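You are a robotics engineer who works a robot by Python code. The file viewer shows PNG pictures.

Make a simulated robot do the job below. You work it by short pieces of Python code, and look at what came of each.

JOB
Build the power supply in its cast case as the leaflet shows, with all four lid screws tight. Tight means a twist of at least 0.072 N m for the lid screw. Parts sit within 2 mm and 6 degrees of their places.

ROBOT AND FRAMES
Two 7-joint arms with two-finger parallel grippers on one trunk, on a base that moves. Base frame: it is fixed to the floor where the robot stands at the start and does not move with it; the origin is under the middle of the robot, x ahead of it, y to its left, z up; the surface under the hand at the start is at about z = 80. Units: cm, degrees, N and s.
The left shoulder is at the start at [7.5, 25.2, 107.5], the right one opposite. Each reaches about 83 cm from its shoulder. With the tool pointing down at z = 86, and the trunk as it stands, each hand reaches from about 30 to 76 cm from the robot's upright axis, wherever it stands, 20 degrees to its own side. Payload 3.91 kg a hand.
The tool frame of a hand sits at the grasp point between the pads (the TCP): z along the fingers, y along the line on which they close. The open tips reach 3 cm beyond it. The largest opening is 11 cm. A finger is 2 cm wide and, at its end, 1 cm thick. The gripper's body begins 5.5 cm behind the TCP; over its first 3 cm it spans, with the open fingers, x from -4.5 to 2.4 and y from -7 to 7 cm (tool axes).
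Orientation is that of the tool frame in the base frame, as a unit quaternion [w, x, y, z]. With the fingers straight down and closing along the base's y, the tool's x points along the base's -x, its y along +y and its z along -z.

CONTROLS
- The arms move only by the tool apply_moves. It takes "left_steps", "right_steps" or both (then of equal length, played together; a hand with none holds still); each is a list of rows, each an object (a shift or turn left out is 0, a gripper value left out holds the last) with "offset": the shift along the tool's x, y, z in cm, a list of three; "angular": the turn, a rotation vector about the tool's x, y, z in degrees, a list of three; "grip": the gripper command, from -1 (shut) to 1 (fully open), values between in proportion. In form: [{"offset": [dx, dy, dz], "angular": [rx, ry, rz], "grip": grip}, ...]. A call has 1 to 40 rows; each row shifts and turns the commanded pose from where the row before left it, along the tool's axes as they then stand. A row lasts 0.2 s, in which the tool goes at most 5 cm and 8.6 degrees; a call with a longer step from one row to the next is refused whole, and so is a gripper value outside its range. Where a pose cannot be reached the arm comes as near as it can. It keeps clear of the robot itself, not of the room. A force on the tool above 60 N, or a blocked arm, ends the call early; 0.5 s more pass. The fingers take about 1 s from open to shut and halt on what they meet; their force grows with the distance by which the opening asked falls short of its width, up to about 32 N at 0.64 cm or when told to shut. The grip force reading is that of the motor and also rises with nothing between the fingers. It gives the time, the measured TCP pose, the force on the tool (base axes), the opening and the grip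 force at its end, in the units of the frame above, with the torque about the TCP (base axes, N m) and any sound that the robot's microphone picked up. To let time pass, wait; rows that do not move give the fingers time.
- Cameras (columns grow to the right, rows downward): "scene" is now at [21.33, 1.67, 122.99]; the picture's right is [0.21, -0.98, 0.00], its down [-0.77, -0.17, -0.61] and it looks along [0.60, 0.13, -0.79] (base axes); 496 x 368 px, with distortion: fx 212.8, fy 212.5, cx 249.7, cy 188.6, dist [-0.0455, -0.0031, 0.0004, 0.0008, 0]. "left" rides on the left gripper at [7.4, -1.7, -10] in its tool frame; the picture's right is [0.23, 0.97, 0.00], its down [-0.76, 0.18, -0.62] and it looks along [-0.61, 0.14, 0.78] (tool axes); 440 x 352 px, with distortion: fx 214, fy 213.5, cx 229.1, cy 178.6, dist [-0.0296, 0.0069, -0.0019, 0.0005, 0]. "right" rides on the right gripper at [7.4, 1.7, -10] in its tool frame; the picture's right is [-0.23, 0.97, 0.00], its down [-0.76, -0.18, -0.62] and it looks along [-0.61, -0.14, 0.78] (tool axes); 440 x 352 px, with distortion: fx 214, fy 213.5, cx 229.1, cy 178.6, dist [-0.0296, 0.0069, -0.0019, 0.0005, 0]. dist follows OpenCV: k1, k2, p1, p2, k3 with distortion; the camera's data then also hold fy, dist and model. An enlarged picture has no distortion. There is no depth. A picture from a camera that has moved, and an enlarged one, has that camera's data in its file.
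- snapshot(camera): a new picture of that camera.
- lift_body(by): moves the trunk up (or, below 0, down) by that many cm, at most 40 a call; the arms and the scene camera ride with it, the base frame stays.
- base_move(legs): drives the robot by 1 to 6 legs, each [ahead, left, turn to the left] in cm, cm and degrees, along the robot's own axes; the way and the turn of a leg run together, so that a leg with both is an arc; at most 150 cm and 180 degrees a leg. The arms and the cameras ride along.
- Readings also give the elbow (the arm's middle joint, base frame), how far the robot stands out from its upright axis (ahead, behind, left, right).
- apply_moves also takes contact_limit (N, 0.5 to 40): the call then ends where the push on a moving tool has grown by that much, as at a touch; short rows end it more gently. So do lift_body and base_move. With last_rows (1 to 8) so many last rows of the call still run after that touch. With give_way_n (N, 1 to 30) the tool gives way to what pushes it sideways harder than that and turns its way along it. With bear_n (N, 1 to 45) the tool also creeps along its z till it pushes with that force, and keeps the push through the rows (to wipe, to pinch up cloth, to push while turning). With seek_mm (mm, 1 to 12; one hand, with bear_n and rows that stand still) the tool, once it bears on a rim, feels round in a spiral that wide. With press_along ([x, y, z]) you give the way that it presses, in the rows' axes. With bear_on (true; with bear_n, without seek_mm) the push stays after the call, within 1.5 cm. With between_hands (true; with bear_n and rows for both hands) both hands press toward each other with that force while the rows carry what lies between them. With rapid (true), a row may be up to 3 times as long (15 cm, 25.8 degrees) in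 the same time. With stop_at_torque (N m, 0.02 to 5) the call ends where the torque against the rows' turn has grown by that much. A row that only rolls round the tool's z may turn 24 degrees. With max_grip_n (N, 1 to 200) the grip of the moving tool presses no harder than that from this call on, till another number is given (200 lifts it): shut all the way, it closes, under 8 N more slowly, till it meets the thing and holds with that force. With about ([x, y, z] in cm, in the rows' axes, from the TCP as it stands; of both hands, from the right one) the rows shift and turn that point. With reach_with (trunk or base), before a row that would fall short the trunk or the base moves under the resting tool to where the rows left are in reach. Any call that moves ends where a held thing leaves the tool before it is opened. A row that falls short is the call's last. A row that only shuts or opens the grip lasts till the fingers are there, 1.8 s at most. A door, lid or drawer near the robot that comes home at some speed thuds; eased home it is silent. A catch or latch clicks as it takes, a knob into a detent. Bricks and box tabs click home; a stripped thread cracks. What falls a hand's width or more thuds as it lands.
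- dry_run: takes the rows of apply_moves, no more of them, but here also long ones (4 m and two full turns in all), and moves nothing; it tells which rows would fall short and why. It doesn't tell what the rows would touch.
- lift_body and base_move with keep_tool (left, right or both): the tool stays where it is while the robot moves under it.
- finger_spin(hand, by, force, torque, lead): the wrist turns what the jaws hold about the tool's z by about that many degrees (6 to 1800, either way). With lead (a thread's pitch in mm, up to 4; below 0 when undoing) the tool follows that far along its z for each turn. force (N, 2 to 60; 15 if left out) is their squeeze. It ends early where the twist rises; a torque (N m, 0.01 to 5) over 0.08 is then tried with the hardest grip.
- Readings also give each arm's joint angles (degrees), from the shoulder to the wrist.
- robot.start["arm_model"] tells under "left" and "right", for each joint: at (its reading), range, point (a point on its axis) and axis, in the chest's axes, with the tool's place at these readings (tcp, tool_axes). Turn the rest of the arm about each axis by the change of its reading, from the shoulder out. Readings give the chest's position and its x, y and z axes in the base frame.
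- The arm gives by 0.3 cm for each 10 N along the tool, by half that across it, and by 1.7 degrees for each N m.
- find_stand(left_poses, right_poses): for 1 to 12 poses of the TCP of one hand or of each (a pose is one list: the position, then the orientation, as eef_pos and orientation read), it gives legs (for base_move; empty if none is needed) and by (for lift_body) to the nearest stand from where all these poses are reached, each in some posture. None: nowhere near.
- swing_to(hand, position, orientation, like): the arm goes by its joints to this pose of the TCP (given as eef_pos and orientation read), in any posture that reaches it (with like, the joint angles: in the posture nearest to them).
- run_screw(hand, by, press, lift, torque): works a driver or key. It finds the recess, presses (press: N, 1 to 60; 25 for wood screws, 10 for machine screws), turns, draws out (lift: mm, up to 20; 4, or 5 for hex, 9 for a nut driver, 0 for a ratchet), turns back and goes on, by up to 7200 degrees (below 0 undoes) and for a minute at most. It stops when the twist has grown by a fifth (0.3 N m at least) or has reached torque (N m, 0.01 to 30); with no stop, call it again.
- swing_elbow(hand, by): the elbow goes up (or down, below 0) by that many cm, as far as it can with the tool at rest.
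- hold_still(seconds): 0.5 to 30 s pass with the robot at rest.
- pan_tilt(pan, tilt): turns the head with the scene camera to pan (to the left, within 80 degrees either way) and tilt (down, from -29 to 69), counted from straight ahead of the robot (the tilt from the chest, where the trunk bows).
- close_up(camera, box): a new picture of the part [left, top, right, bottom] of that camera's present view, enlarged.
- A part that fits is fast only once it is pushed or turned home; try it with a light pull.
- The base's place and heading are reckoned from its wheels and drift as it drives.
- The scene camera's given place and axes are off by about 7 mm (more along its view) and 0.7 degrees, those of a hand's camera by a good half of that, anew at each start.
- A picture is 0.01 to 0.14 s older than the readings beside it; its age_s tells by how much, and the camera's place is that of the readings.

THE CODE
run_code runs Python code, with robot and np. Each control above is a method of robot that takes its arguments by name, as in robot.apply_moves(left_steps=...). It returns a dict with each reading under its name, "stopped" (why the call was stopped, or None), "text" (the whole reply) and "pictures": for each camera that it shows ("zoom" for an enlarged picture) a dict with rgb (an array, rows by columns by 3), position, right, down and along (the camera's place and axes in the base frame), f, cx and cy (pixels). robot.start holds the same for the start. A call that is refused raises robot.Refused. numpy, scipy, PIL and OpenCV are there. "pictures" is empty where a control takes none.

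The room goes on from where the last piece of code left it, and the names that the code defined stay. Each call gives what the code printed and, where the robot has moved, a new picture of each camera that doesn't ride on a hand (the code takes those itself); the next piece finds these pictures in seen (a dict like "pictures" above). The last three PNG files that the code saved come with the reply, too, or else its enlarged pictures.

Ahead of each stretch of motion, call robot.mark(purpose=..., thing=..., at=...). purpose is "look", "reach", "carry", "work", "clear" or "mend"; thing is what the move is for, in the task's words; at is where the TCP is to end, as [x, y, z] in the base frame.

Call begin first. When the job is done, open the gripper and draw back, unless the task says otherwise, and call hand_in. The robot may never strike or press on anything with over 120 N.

Request:
begin()

```text
The code runs in /workdir/runs/start0.
t: 0.0
left_eef_pos: [47.82, 25.89, 106.79]
left_orientation: [0.0, 0.0, 1.0, 0.001]
left_ft_force: [-0.7, 0.7, -0.1]
left_torque: [-0.01, 0.02, 0.01]
left_width: 11.03
left_finger_force: 0.1
left_joint angles: [130.2, 48.1, -68.8, 103.6, 103.3, -115.2, 59.7]
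left_elbow: [31.44, 48.19, 112.2]
right_eef_pos: [39.8, -16.9, 114.17]
right_orientation: [0.001, 0.001, 1.0, 0.0]
right_ft_force: [0.3, -0.4, -0.3]
right_torque: [0.02, 0.03, 0.02]
right_width: 11.0
right_finger_force: 0.0
right_joint angles: [143.0, 37.6, -68.5, 108.8, 120.0, -115.2, 81.6]
right_elbow: [33.14, -43.52, 118.92]
trunk travel left (down, up): [-33.8, 17.6]
robot x, y, heading: [-0.15, -0.18, 0.3]
stands out: [52.9, 30.9, 55.7, 50.5]
chest position: [5.82, 0.04, 108.53]
chest axes: [[0.8529, 0.0, -0.5222], [0.0, 1.0, 0.0], [0.5222, 0.0, 0.8529]]
head pan, tilt: [12.1, 52.2]
at 0 s; pictures: scene
```

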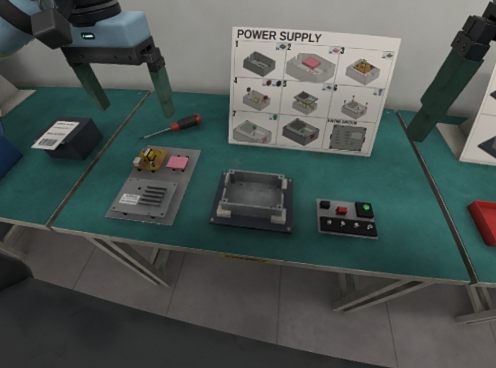

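```python
from PIL import Image
import cv2
def save(p,name,s=1):
    im=Image.fromarray(p['rgb'])
    if s!=1: im=im.resize((int(im.width*s),int(im.height*s)),Image.LANCZOS)
    im.save(name)
print(robot.start.keys())
print(robot.start['arm_model'])
r=robot.close_up(camera='scene',box=[220,20,410,165])
p=r['pictures']['zoom']; print({k:(v if k!='rgb' else v.shape) for k,v in p.items()})
save(p,'a.png',2)
```

```text
dict_keys(['stopped', 'text', 't', 'left_eef_pos', 'left_orientation', 'left_ft_force', 'left_torque', 'left_width', 'left_finger_force', 'left_joint angles', 'left_elbow', 'right_eef_pos', 'right_orientation', 'right_ft_force', 'right_torque', 'right_width', 'right_finger_force', 'right_joint angles', 'right_elbow', 'trunk travel left (down, up)', 'robot x, y, heading', 'stands out', 'chest position', 'chest axes', 'head pan, tilt', 'pictures', 'arm_model'])
{'left': {'at': [130.21, 48.07, -68.83, 103.64, 103.28, -115.17, 59.68], 'range': [[-66.0, 170.0], [-23.0, 147.0], [-147.0, 147.0], [2.0, 144.0], [-164.0, 164.0], [-115.0, 115.0], [-172.0, 172.0]], 'point': [[2.0, 18.2, 0.0], [2.0, 25.2, 0.0], [7.1, 32.63, 4.31], [19.87, 48.09, 16.53], [23.22, 42.14, 24.21], [26.73, 25.82, 36.78], [29.6, 25.82, 32.08]], 'axis': [[0.0, -1.0, 0.0], [-0.6456, 0.0, 0.7637], [-0.5103, -0.7439, -0.4314], [0.8072, -0.2413, -0.5387], [-0.1679, 0.7811, -0.6015], [-0.7362, -0.5052, -0.4504], [-0.522, 0.0001, 0.853]], 'slides': [False, False, False, False, False, False, False], 'tcp': [36.65, 25.82, 20.57], 'tool_axes': [[-0.853, -0.0003, -0.522], [-0.0002, 1.0, -0.0002], [0.522, -0.0001, -0.853]]}, 'right': {'at': [142.97, 37.57, -68.52, 108.83, 119.99, -115.17, 81.57], 'range': [[-66.0, 170.0], [-23.0, 147.0], [-147.0, 147.0], [2.0, 144.0], [-164.0, 164.0], [-115.0, 115.0], [-172.0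, 172.0]], 'point': [[2.0, -18.2, 0.0], [2.0, -25.2, 0.0], [6.77, -31.29, 6.32], [18.03, -43.28, 23.08], [18.38, -35.5, 29.79], [16.14, -16.8, 38.84], [19.01, -16.8, 34.14]], 'axis': [[0.0, -1.0, 0.0], [0.7983, 0.0, -0.6022], [0.4773, -0.6097, 0.6328], [-0.8773, -0.2902, 0.3822], [-0.1073, 0.8949, 0.4331], [0.8437, -0.1485, 0.5159], [0.5218, 0.0003, -0.8531]], 'slides': [False, False, False, False, False, False, False], 'tcp': [26.05, -16.8, 22.63], 'tool_axes': [[-0.8531, 0.002, -0.5218], [0.0015, 1.0, 0.0013], [0.5218, 0.0003, -0.8531]]}}
{'position': array([ 21.33,   1.67, 122.99]), 'right': array([ 0.2094, -0.9778,  0.    ]), 'down': array([-0.7727, -0.1655, -0.6128]), 'along': array([ 0.5992,  0.1283, -0.7902]), 'f': 498.1, 'cx': 83.0, 'cy': 424.3, 'age_s': 0.043, 'rgb': (369, 496, 3)}
at 0 s; pictures: a.png
```

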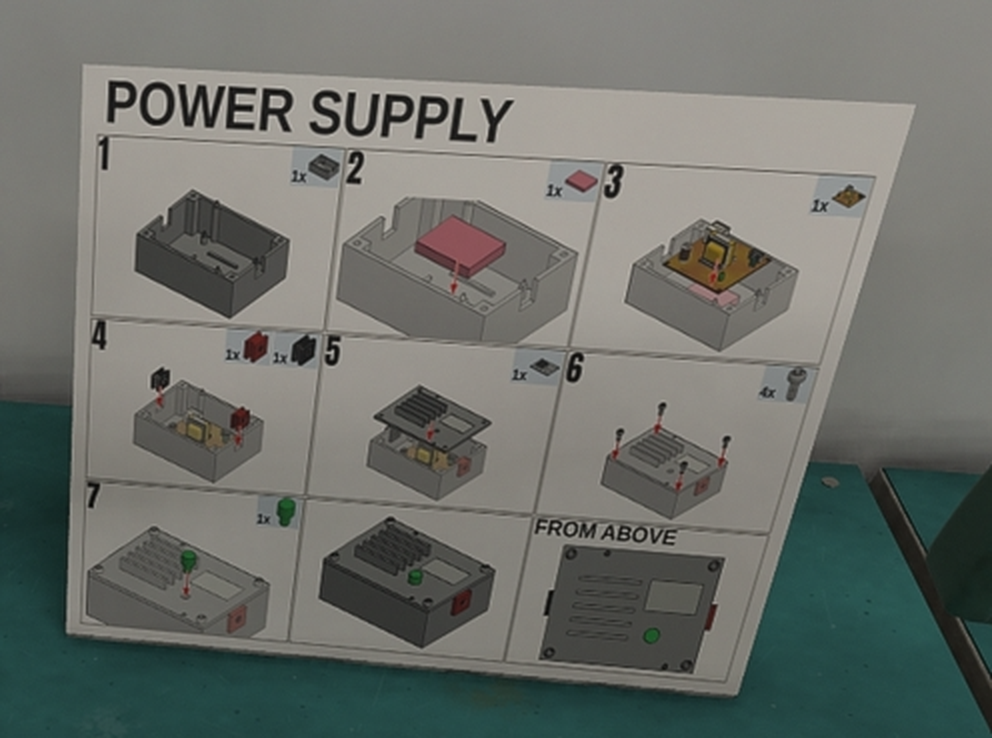

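```python
def zoom(box,name,cam='scene',s=2):
    r=robot.close_up(camera=cam,box=box); p=r['pictures']['zoom']; save(p,name,s); return p
z1=zoom([232,42,296,90],'a.png')
z2=zoom([280,42,344,90],'b.png')
z3=zoom([332,44,396,92],'c.png')
```

```text
at 0 s; pictures: a.png, b.png, c.png
```

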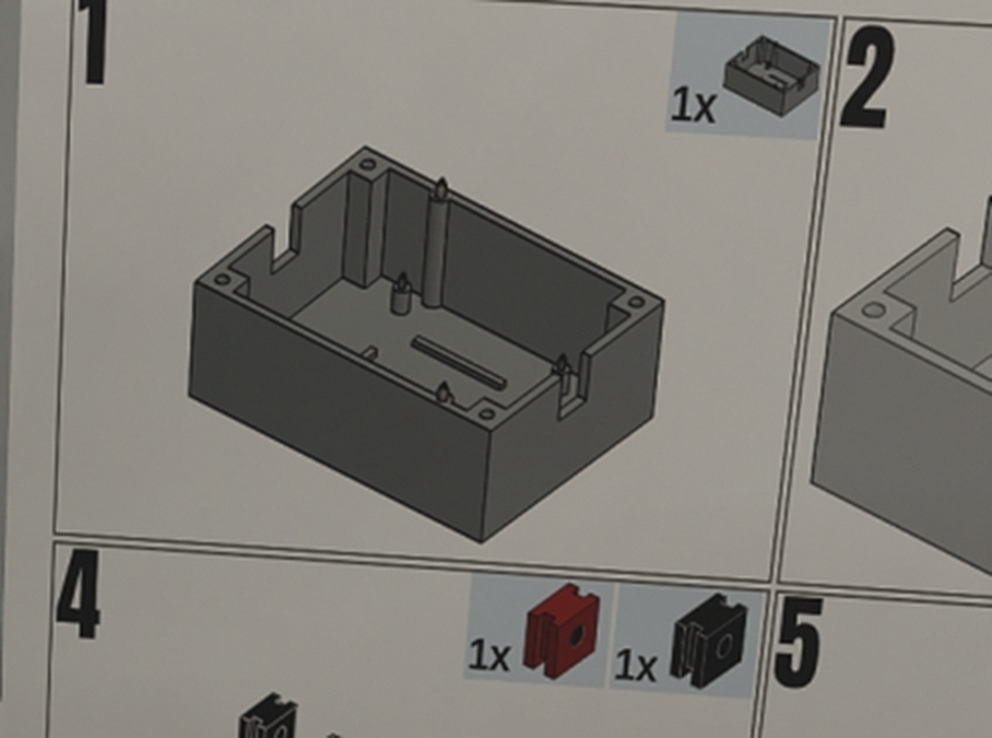

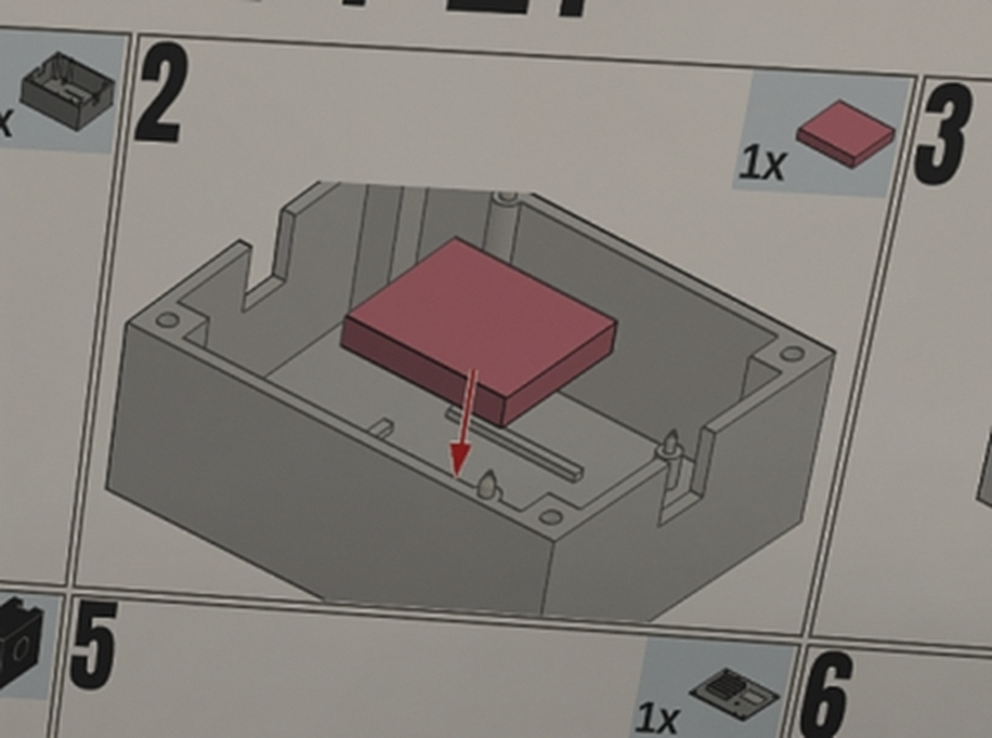

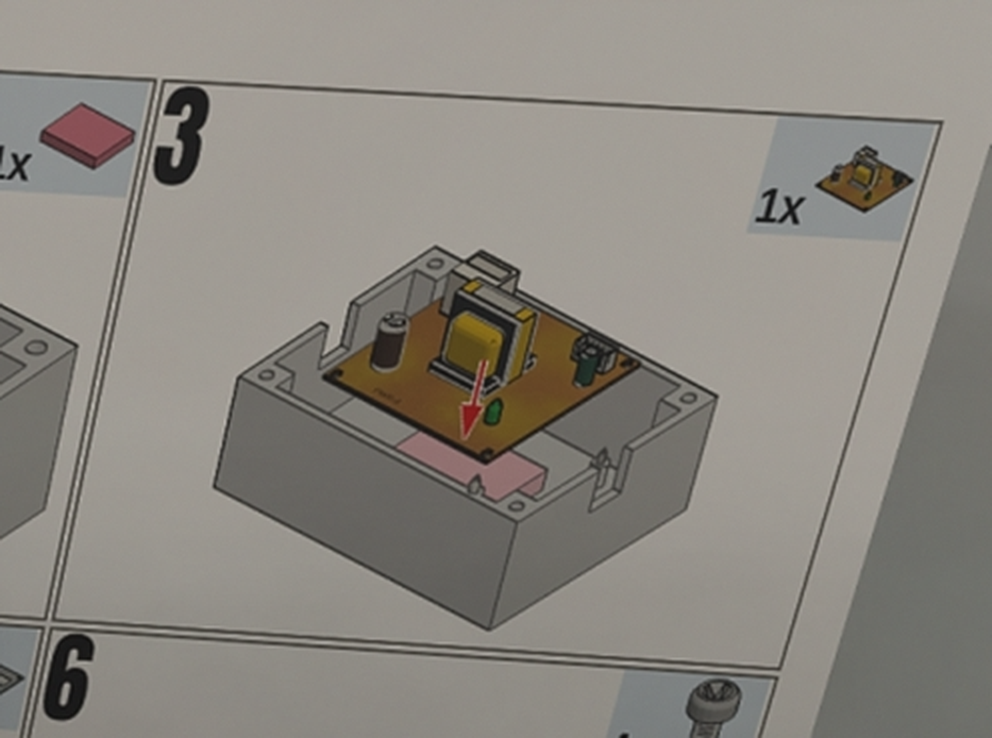

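```python
z4=zoom([229,76,287,119],'a.png')
z5=zoom([278,78,338,123],'b.png')
z6=zoom([330,82,390,127],'c.png')
```

```text
at 0 s; pictures: a.png, b.png, c.png
```

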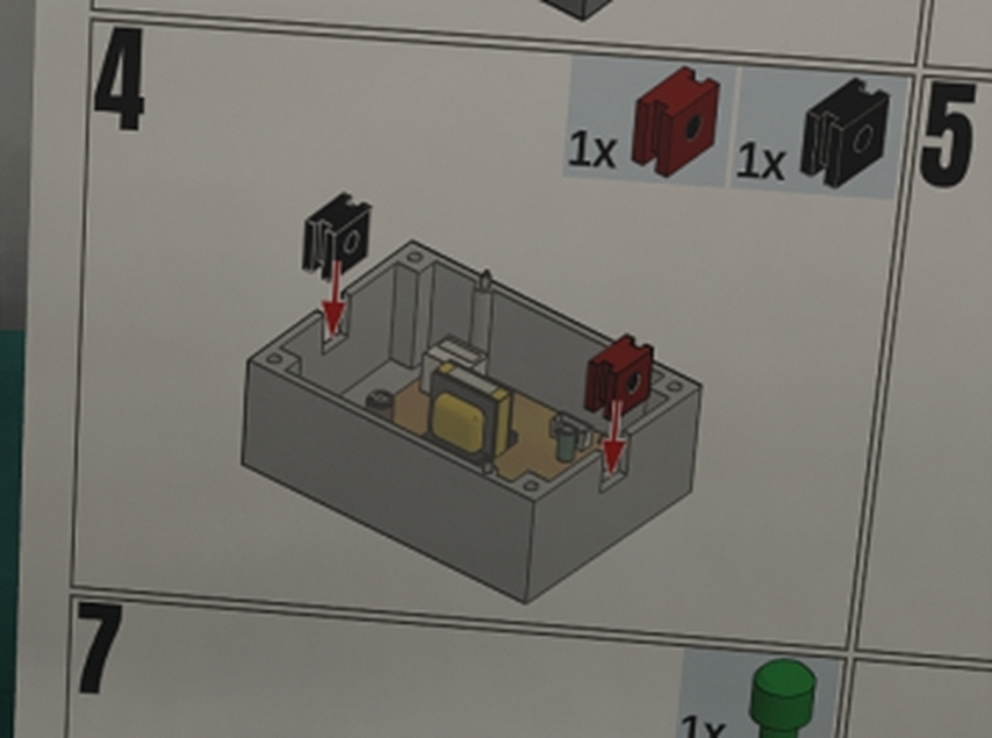

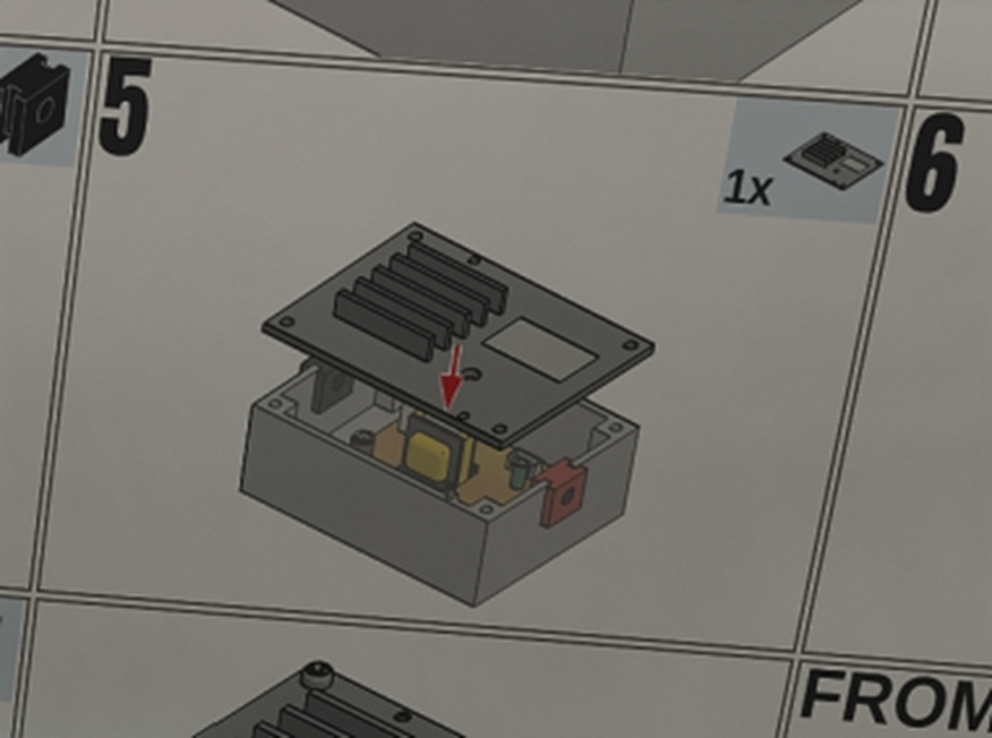

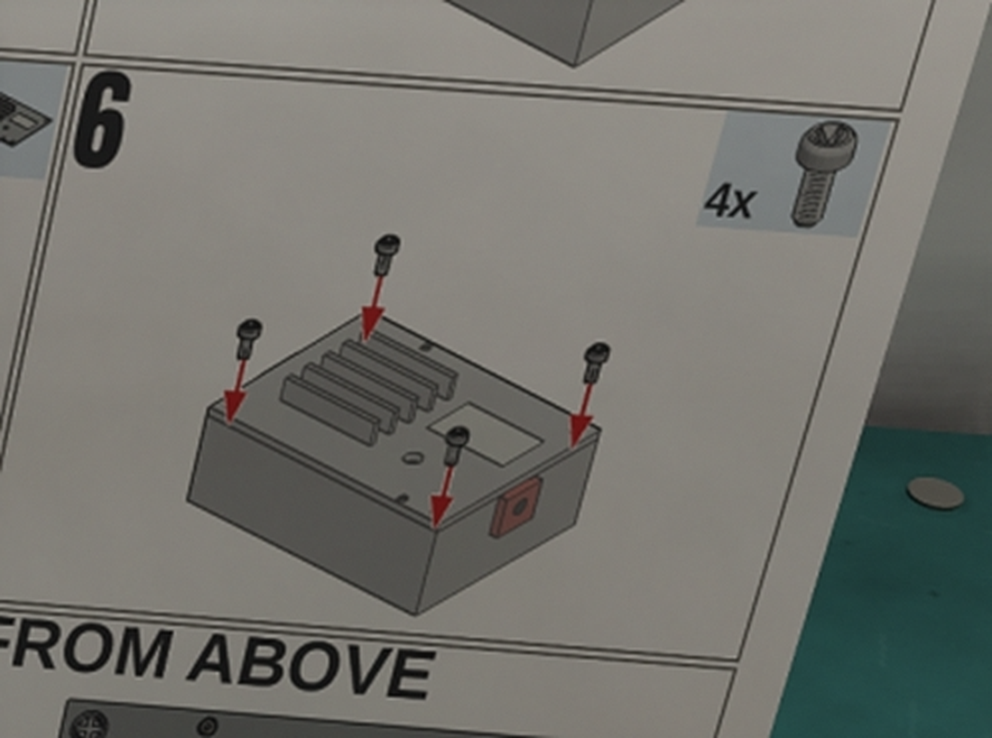

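```python
z7=zoom([226,108,282,150],'a.png')
z8=zoom([274,111,330,153],'b.png')
z9=zoom([322,116,378,158],'c.png')
```

```text
at 0 s; pictures: a.png, b.png, c.png
```

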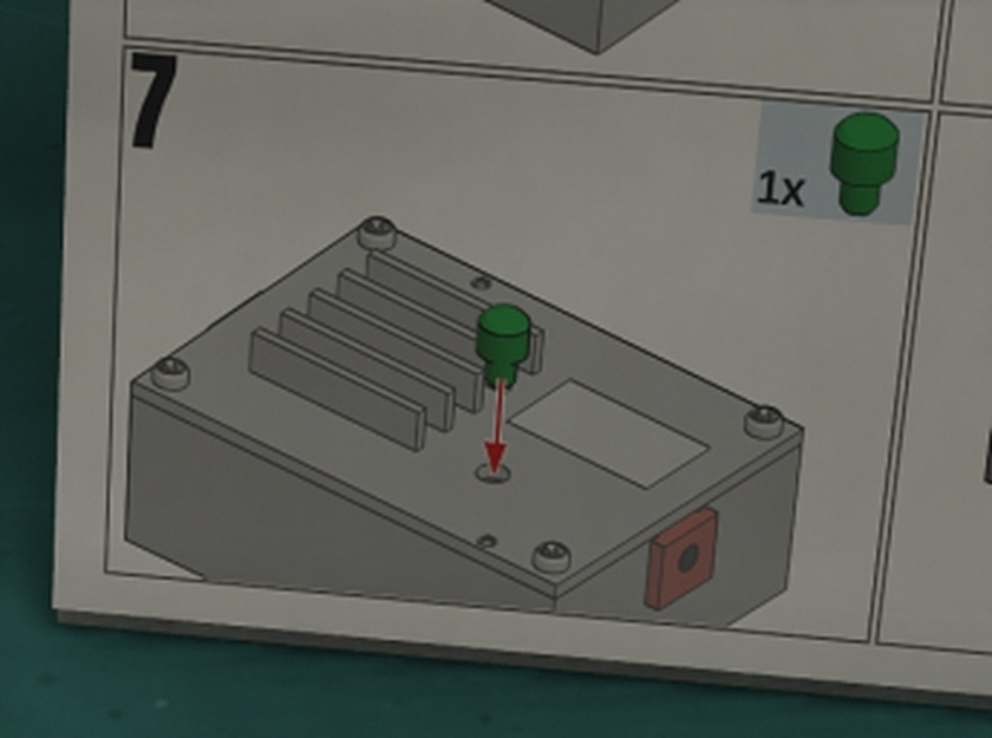

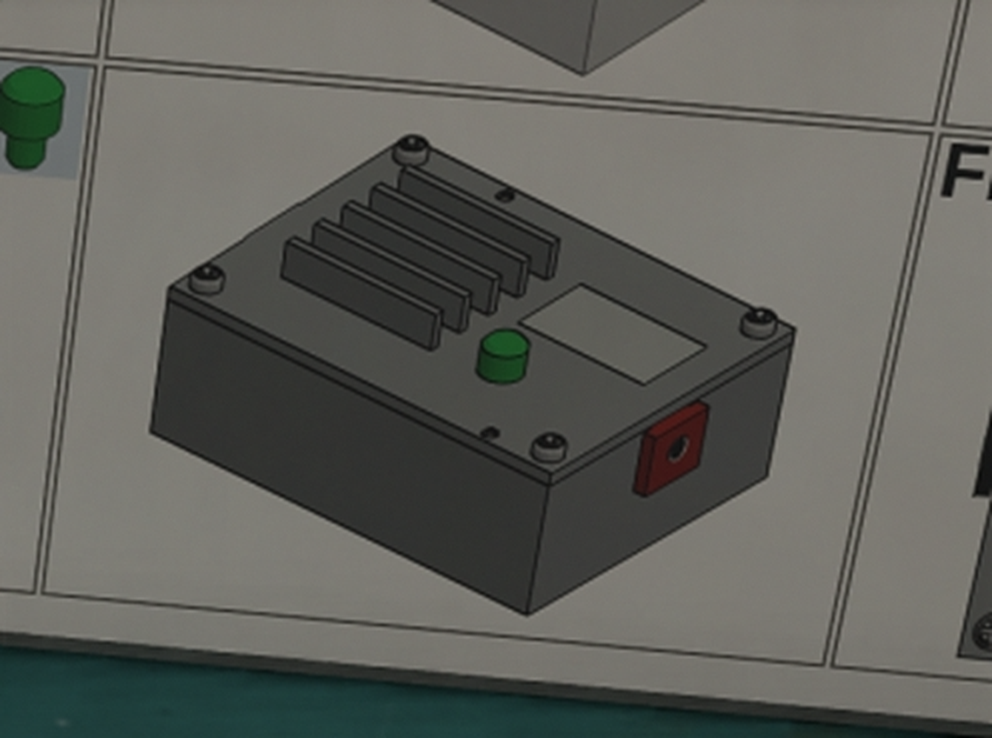

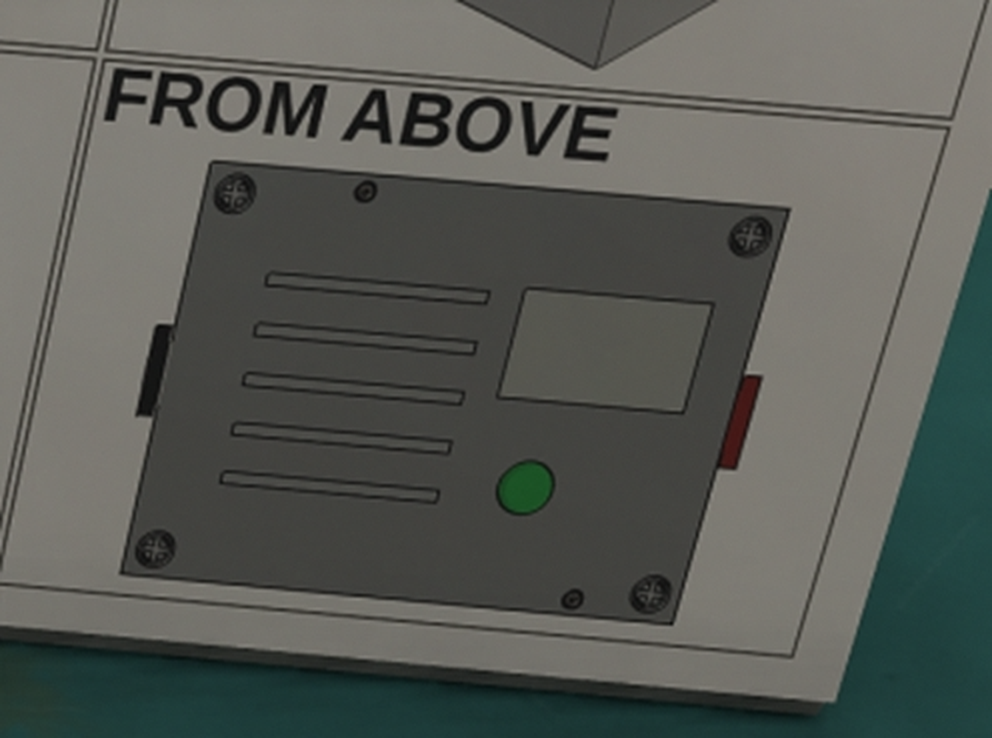

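```python
zc=zoom([200,160,304,238],'a.png')
zl=zoom([95,138,215,228],'b.png')
zr=zoom([308,188,388,248],'c.png')
```

```text
at 0 s; pictures: a.png, b.png, c.png
```

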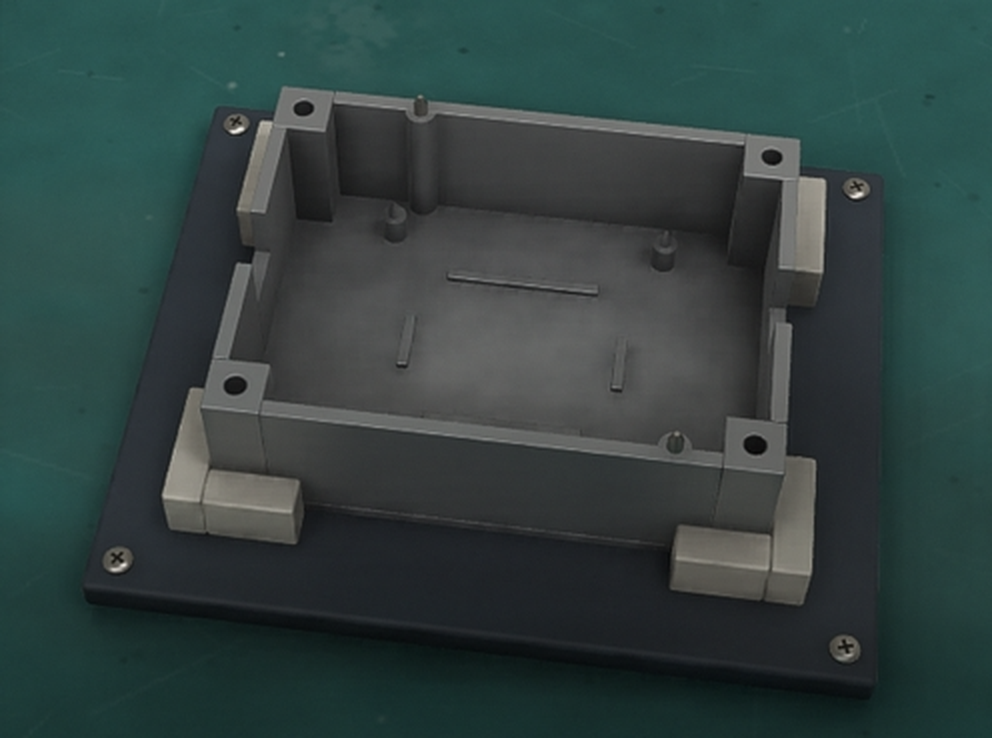

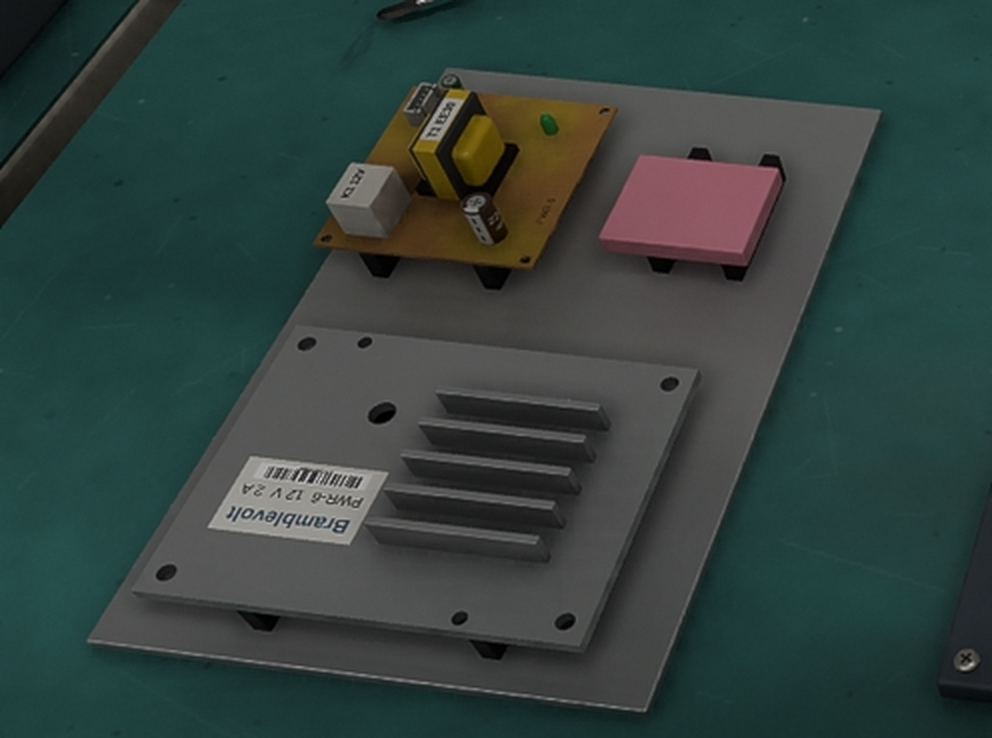

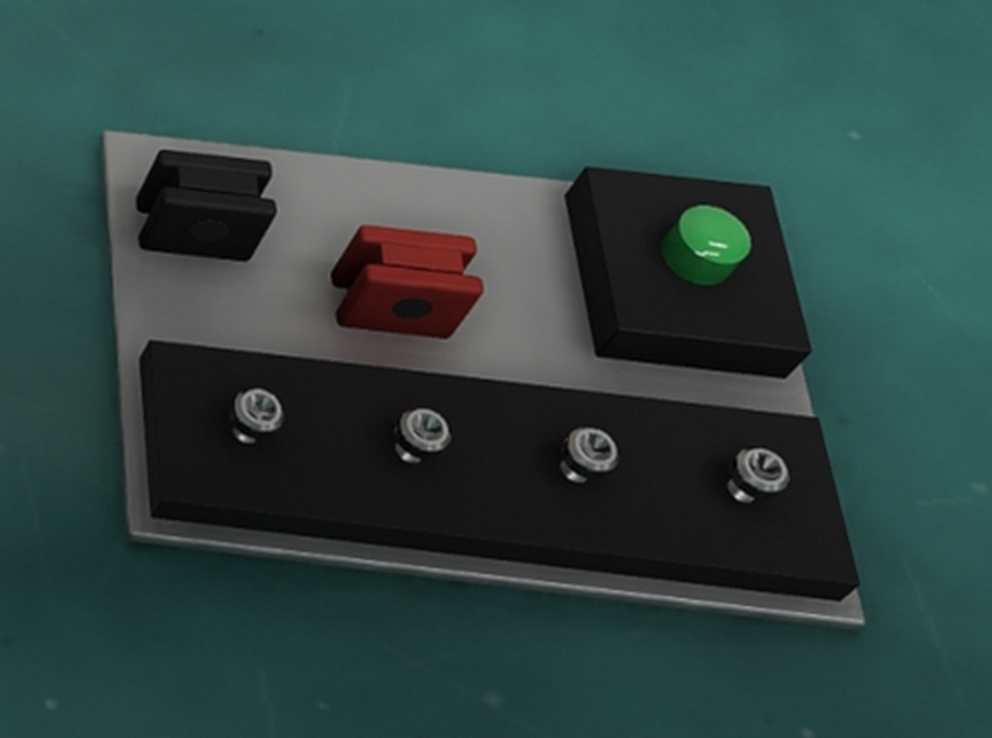

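```python
zd=zoom([132,100,208,157],'a.png')
L0=robot.snapshot(camera='left')['pictures']['left']; save(L0,'b.png',2)
R0=robot.snapshot(camera='right')['pictures']['right']; save(R0,'c.png',2)
for p in (L0,R0): print({k:(v if k!='rgb' else v.shape) for k,v in p.items()})
S0=robot.snapshot(camera='scene')['pictures']['scene']
print({k:(v if k!='rgb' else v.shape) for k,v in S0.items()})
```

```text
{'position': array([ 40.47,  24.19, 117.03]), 'right': array([-0.2262,  0.9741,  0.0014]), 'down': array([0.763 , 0.1763, 0.6219]), 'along': array([ 0.6056,  0.1417, -0.7831]), 'f': 214.0, 'cx': 229.1, 'cy': 178.6, 'fy': 213.5, 'dist': array([-0.0296,  0.0069, -0.0019,  0.0005,  0.    ]), 'model': 'radial', 'age_s': 0.047, 'rgb': (352, 440, 3)}
{'position': array([ 32.53, -15.19, 124.17]), 'right': array([ 2.269e-01,  9.739e-01, -1.000e-04]), 'down': array([ 0.7623, -0.1775,  0.6224]), 'along': array([ 0.6062, -0.1413, -0.7827]), 'f': 214.0, 'cx': 229.1, 'cy': 178.6, 'fy': 213.5, 'dist': array([-0.0296,  0.0069, -0.0019,  0.0005,  0.    ]), 'model': 'radial', 'age_s': 0.027, 'rgb': (352, 440, 3)}
{'position': array([ 21.33,   1.67, 122.99]), 'right': array([ 0.2094, -0.9778,  0.    ]), 'down': array([-0.7727, -0.1655, -0.6128]), 'along': array([ 0.5992,  0.1283, -0.7902]), 'f': 212.8, 'cx': 249.7, 'cy': 188.6, 'fy': 212.5, 'dist': array([-0.0455, -0.0031,  0.0004,  0.0008,  0.    ]), 'model': 'radial', 'age_s': 0.043, 'rgb': (368, 496, 3)}
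at 0 s; pictures: a.png, b.png, c.png
```

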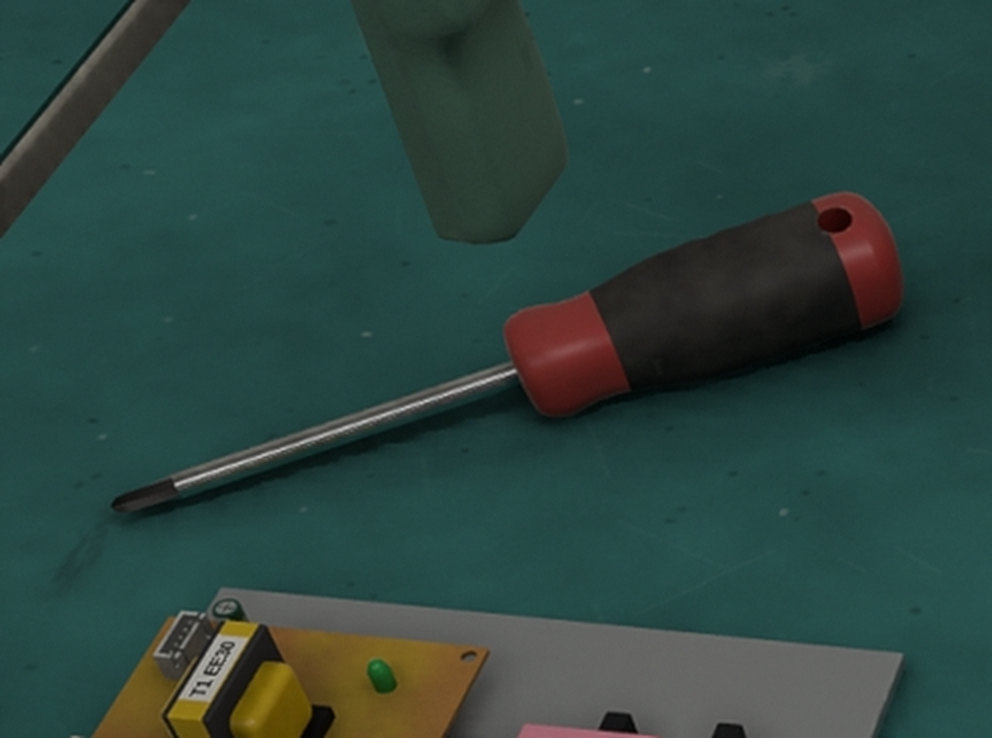

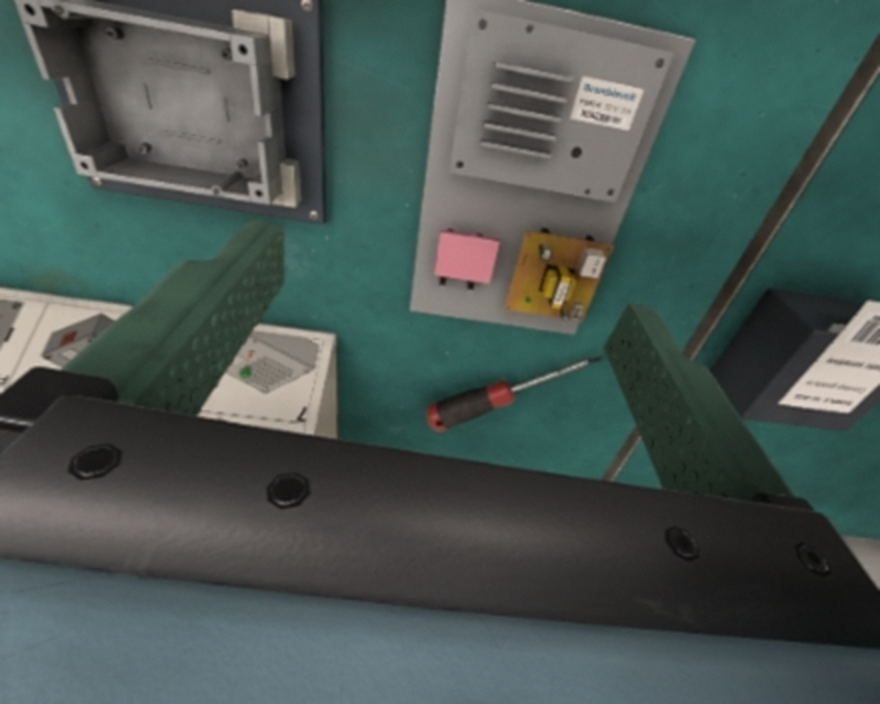

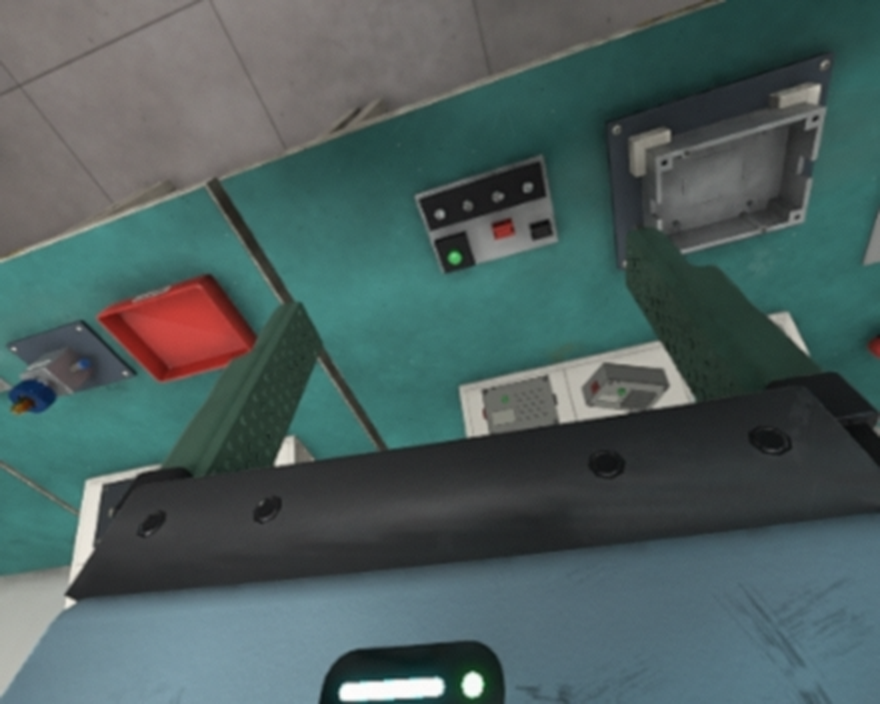

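```python
from scipy.spatial.transform import Rotation as Rot
np.set_printoptions(precision=3,suppress=True,linewidth=150)
lc=zoom([0,0,170,136],'a.png','left')
ll=zoom([215,0,345,104],'b.png','left')
lb=zoom([205,95,315,183],'c.png','left')
for p in (lc,ll,lb): print({k:(v if k!='rgb' else v.shape) for k,v in p.items()})
```

```text
{'position': array([ 40.47,  24.19, 117.03]), 'right': array([-0.226,  0.974,  0.001]), 'down': array([0.763, 0.176, 0.622]), 'along': array([ 0.606,  0.142, -0.783]), 'f': 532.2, 'cx': 587.4, 'cy': 456.7, 'age_s': 0.047, 'rgb': (351, 440, 3)}
{'position': array([ 40.47,  24.19, 117.03]), 'right': array([-0.226,  0.974,  0.001]), 'down': array([0.763, 0.176, 0.622]), 'along': array([ 0.606,  0.142, -0.783]), 'f': 700.3, 'cx': 50.2, 'cy': 595.8, 'age_s': 0.047, 'rgb': (351, 440, 3)}
{'position': array([ 40.47,  24.19, 117.03]), 'right': array([-0.226,  0.974,  0.001]), 'down': array([0.763, 0.176, 0.622]), 'along': array([ 0.606,  0.142, -0.783]), 'f': 845.6, 'cx': 97.0, 'cy': 332.8, 'age_s': 0.047, 'rgb': (351, 440, 3)}
at 0 s; pictures: a.png, b.png, c.png
```

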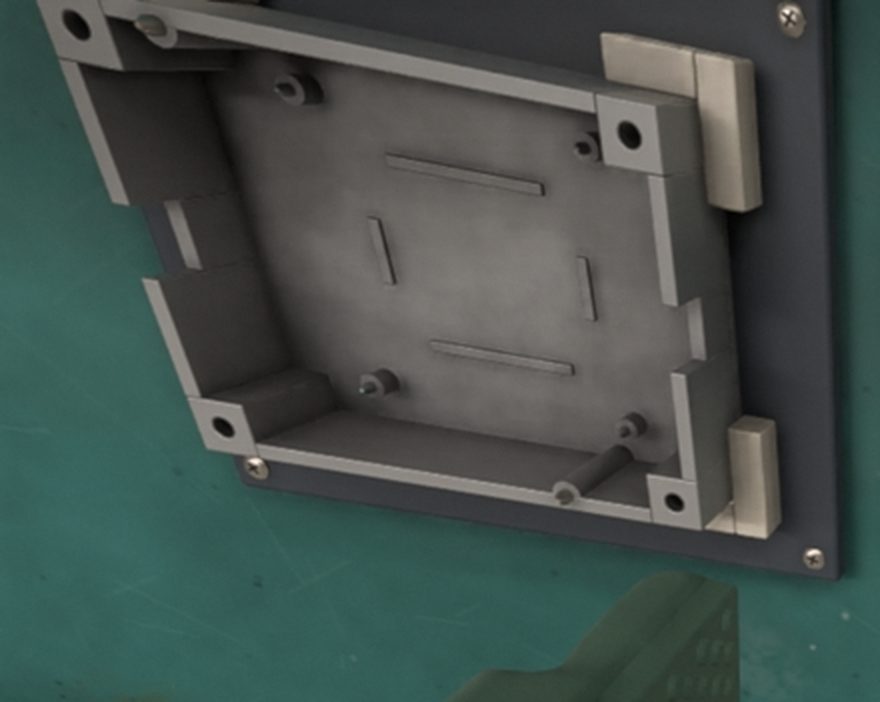

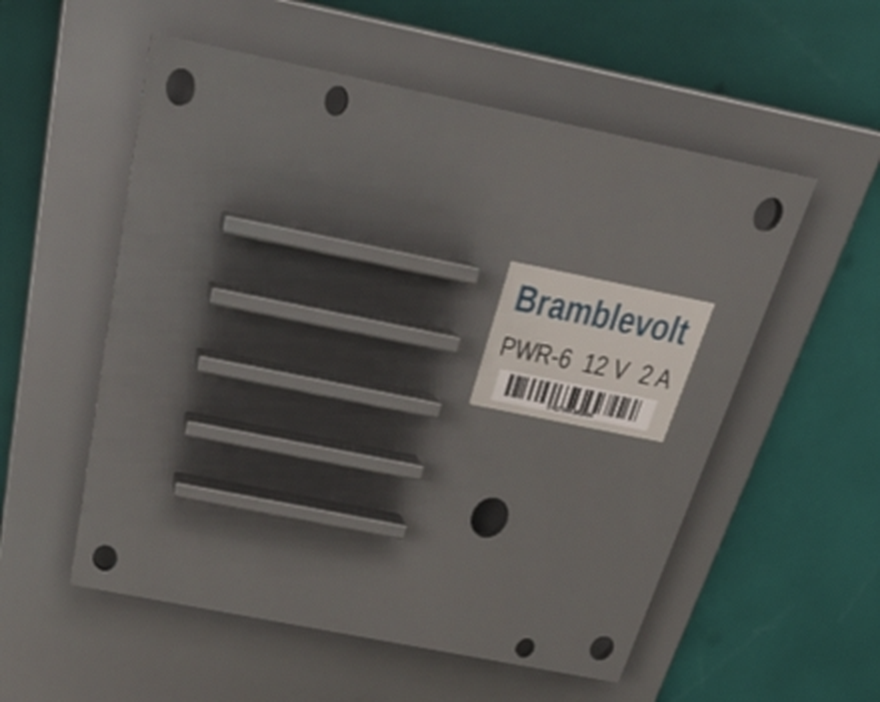

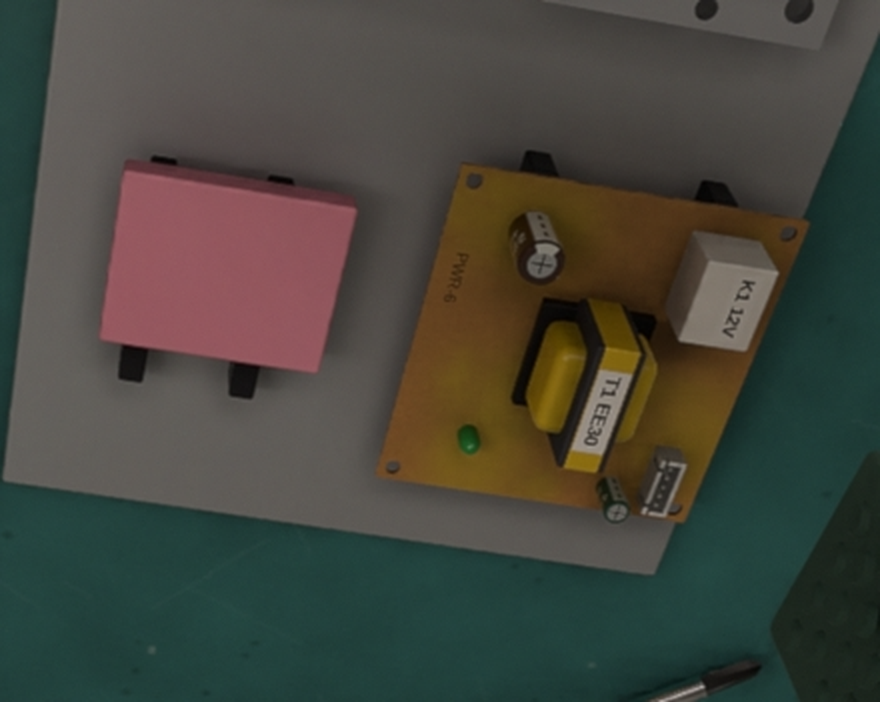

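```python
rc=zoom([290,20,430,132],'a.png','right')
rt=zoom([198,70,288,142],'b.png','right')
ld=zoom([205,155,310,239],'c.png','left')
```

```text
at 0 s; pictures: a.png, b.png, c.png
```

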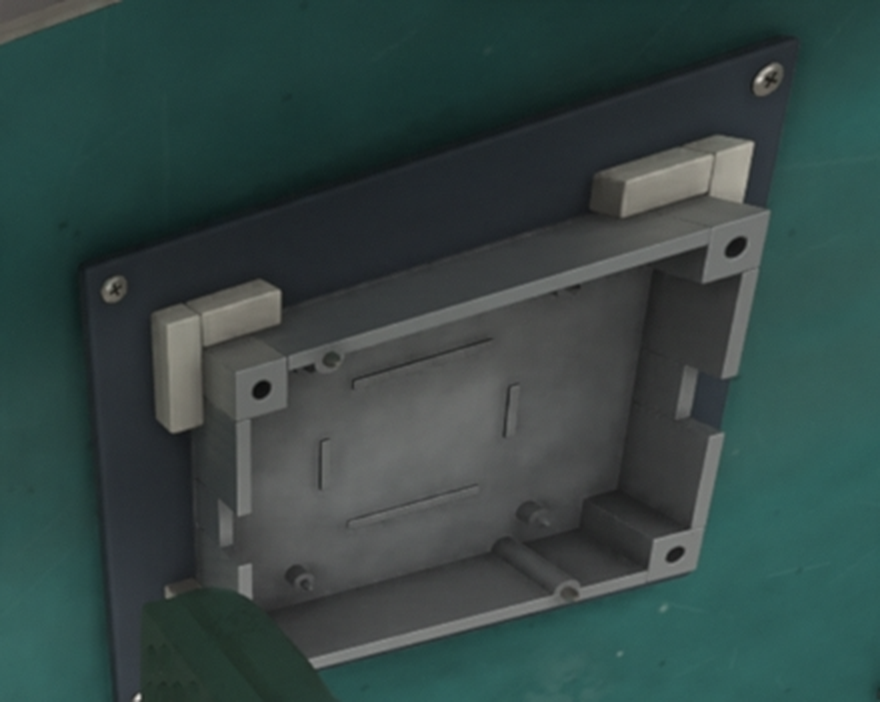

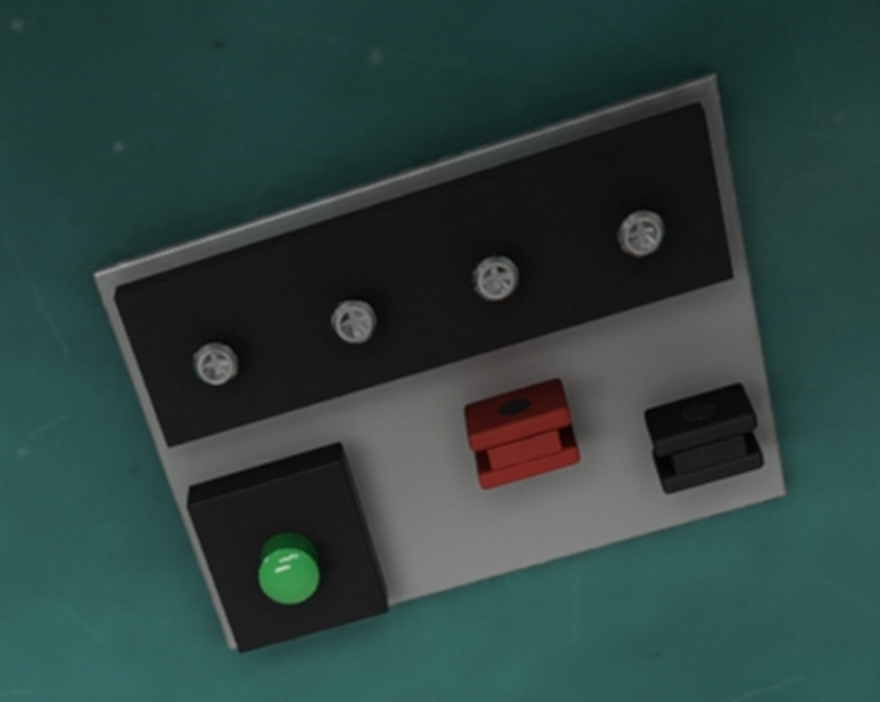

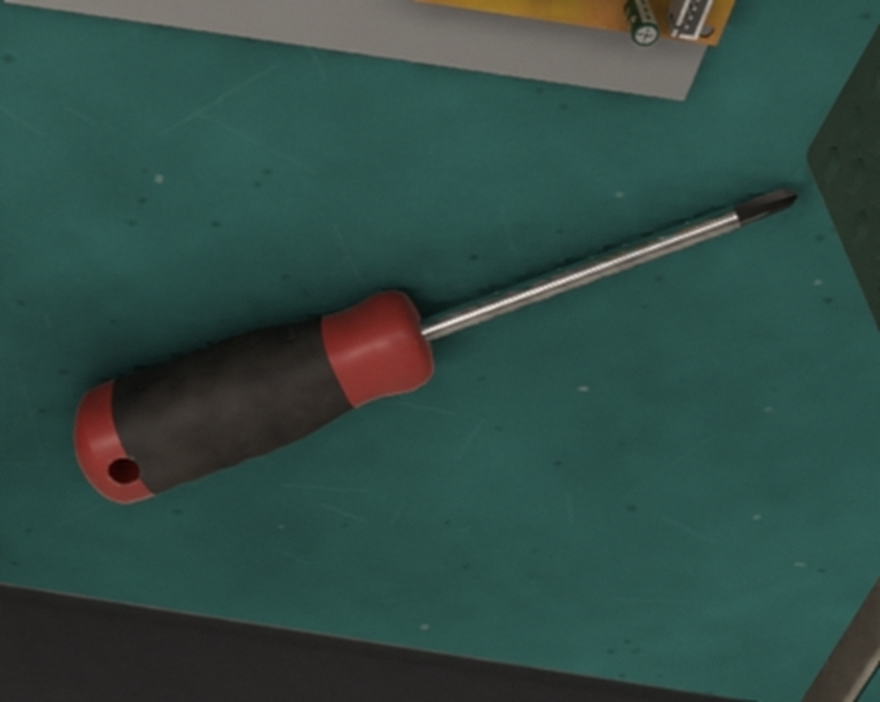

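```python
from scipy.optimize import least_squares
PICS={}
def reg(name,p,cam,shot):
    p['cam']=cam; p['shot']=shot; PICS[name]=p; return p
for n,p in dict(zc=zc,zl=zl,zr=zr,zd=zd).items(): reg(n,p,'scene','s0')
for n,p in dict(lc=lc,ll=ll,lb=lb,ld=ld).items(): reg(n,p,'left','l0')
for n,p in dict(rc=rc,rt=rt).items(): reg(n,p,'right','r0')
CAL={'scene':np.zeros(6),'left':np.zeros(6),'right':np.zeros(6)}
SHOT={}
def pose(p,cal=None,shot=None):
    cal=CAL if cal is None else cal; shot=SHOT if shot is None else shot
    R=np.array([p['right'],p['down'],p['along']]).T
    u,_,vt=np.linalg.svd(R); R=u@vt
    c=cal[p['cam']]+shot.get(p['shot'],0)
    return np.array(p['position'])+R@c[:3], R@Rot.from_rotvec(np.radians(c[3:])).as_matrix()
def proj(p,X,cal=None,shot=None,s=2):
    C,R=pose(p,cal,shot); x=(np.atleast_2d(X)-C)@R
    uv=x[:,:2]/x[:,2:]*p['f']+[p['cx'],p['cy']]
    return ((uv+0.5)*s-0.5).squeeze()
def ray(p,uv,s=2):
    C,R=pose(p); u=(np.array(uv,float)+0.5)/s-0.5
    d=R@np.array([(u[0]-p['cx'])/p['f'],(u[1]-p['cy'])/p['f'],1]); return C,d/np.linalg.norm(d)
def onz(p,uv,z):
    if isinstance(p,str): p=PICS[p]
    C,d=ray(p,uv); return C+d*(z-C[2])/d[2]
def tri(obs):
    A=np.zeros((3,3));b=np.zeros(3);rs=[]
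    for n,uv in obs.items():
        C,d=ray(PICS[n],uv); M=np.eye(3)-np.outer(d,d); A+=M;b+=M@C; rs.append((C,M))
    X=np.linalg.solve(A,b); return X,[round(float(np.linalg.norm(M@(X-C))),3) for C,M in rs]
OBS={
'hFL':dict(zc=(303,107),lc=(674,502),rc=(675,554)),
'hFR':dict(zc=(771,156),lc=(223,427)),
'hNL':dict(zc=(235,385),lc=(629,134),rc=(736,246)),
'hNR':dict(zc=(755,444),lc=(77,24),rc=(261,389)),
'fFL':dict(zc=(236,123),lc=(813,558)),
'fFR':dict(zc=(856,188),lc=(256,467)),
'fNL':dict(zc=(117,558),lc=(790,18),rc=(769,79)),
'fNR':dict(zc=(845,648),rc=(114,289)),
'lid1':dict(zl=(565,621),ll=(180,87)),
'lid2':dict(zl=(166,572),ll=(768,214)),
'lid3':dict(zl=(306,343),ll=(601,648)),
'lid4':dict(zl=(669,384),ll=(104,558)),
'lidp1':dict(zl=(459,618),ll=(336,100)),
'lidp2':dict(zl=(364,342),ll=(524,648)),
'lidL':dict(zl=(382,413),ll=(489,517)),
'b1':dict(zl=(525,260),lb=(474,180)),
'b2':dict(zl=(326,239),lb=(788,233)),
'b4':dict(zl=(604,110),lb=(392,467)),
'pad1':dict(zl=(743,255),lb=(124,170)),
'pad2':dict(zl=(599,239),lb=(357,208)),
'pad3':dict(zl=(640,155),lb=(317,373)),
'pad4':dict(zl=(779,168),lb=(101,339)),
's1':dict(zr=(259,409),rt=(642,234)),
's2':dict(zr=(425,429),rt=(496,279)),
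's3':dict(zr=(593,449),rt=(354,323)),
's4':dict(zr=(763,469),rt=(216,365)),
'led':dict(zr=(714,235),rt=(289,574)),
'tr1':dict(zr=(104,131),rt=(785,493)),
'tr2':dict(zr=(130,537),rt=(716,74)),
'tr3':dict(zr=(864,623),rt=(95,274)),
'tip':dict(zd=(111,507),ld=(797,196)),
'dhole':dict(zd=(834,220),ld=(123,470)),
}
for k,o in OBS.items(): print(k,*tri(o))
r=robot.snapshot(camera='left'); print(r['text'])
```

```text
hFL [53.387 12.514 85.757] [0.521, 0.206, 0.402]
hFR [53.424  1.355 86.977] [0.054, 0.054]
hNL [44.853 11.905 85.781] [0.462, 0.282, 0.387]
hNR [45.616  0.13  85.919] [0.622, 0.354, 0.506]
fFL [55.283 15.562 82.817] [0.069, 0.069]
fFR [56.131 -0.954 83.171] [0.101, 0.101]
fNL [42.042 14.431 81.765] [0.481, 0.357, 0.398]
fNR [43.921 -2.519 80.582] [0.476, 0.476]
lid1 [40.403 25.563 83.162] [0.239, 0.239]
lid2 [39.683 37.508 82.881] [0.285, 0.285]
lid3 [48.179 38.132 82.885] [0.133, 0.133]
lid4 [48.803 26.164 83.192] [0.102, 0.102]
lidp1 [39.922 28.509 83.089] [0.25, 0.25]
lidp2 [48.579 36.349 82.913] [0.119, 0.119]
lidL [46.11  34.366 82.923] [0.169, 0.169]
b1 [52.932 33.118 82.82 ] [0.063, 0.063]
b2 [52.617 40.177 82.586] [0.068, 0.068]
b4 [59.807 33.468 83.192] [0.002, 0.002]
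pad1 [54.106 25.885 83.457] [0.04, 0.04]
pad2 [53.871 30.797 83.348] [0.058, 0.058]
pad3 [57.654 31.02  83.54 ] [0.005, 0.005]
pad4 [57.89  26.153 83.659] [0.044, 0.044]
s1 [ 47.188 -11.171  81.034] [0.519, 0.519]
s2 [ 47.445 -14.209  80.951] [0.537, 0.537]
s3 [ 47.697 -17.255  80.891] [0.553, 0.553]
s4 [ 47.913 -20.285  80.894] [0.572, 0.572]
led [ 52.8   -19.857  81.189] [0.577, 0.577]
tr1 [54.209 -8.579 79.417] [0.523, 0.523]
tr2 [44.869 -9.212 79.587] [0.496, 0.496]
tr3 [ 45.953 -22.461  79.429] [0.606, 0.606]
tip [64.278 45.321 81.76 ] [0.063, 0.063]
dhole [74.317 29.963 85.286] [0.044, 0.044]
taken
at 0 s; pictures: none, as the robot has not moved
```

```python
def Z(name,box,cam,shot,file=None):
    r=robot.close_up(camera=cam,box=[int(round(b)) for b in box]); p=r['pictures']['zoom']; reg(name,p,cam,shot)
    if file: save(p,file,2)
    return p
def bright(p,g=0.65):
    return (255*(p['rgb']/255.)**g).astype(np.uint8)
Z('sfl',[60,40,190,136],'scene','s0','a.png')
Z('lf1',[90,95,165,155],'left','l0','b.png')
Z('lf2',[285,140,360,200],'left','l0','c.png')
```

```text
at 0 s; pictures: a.png, b.png, c.png
```

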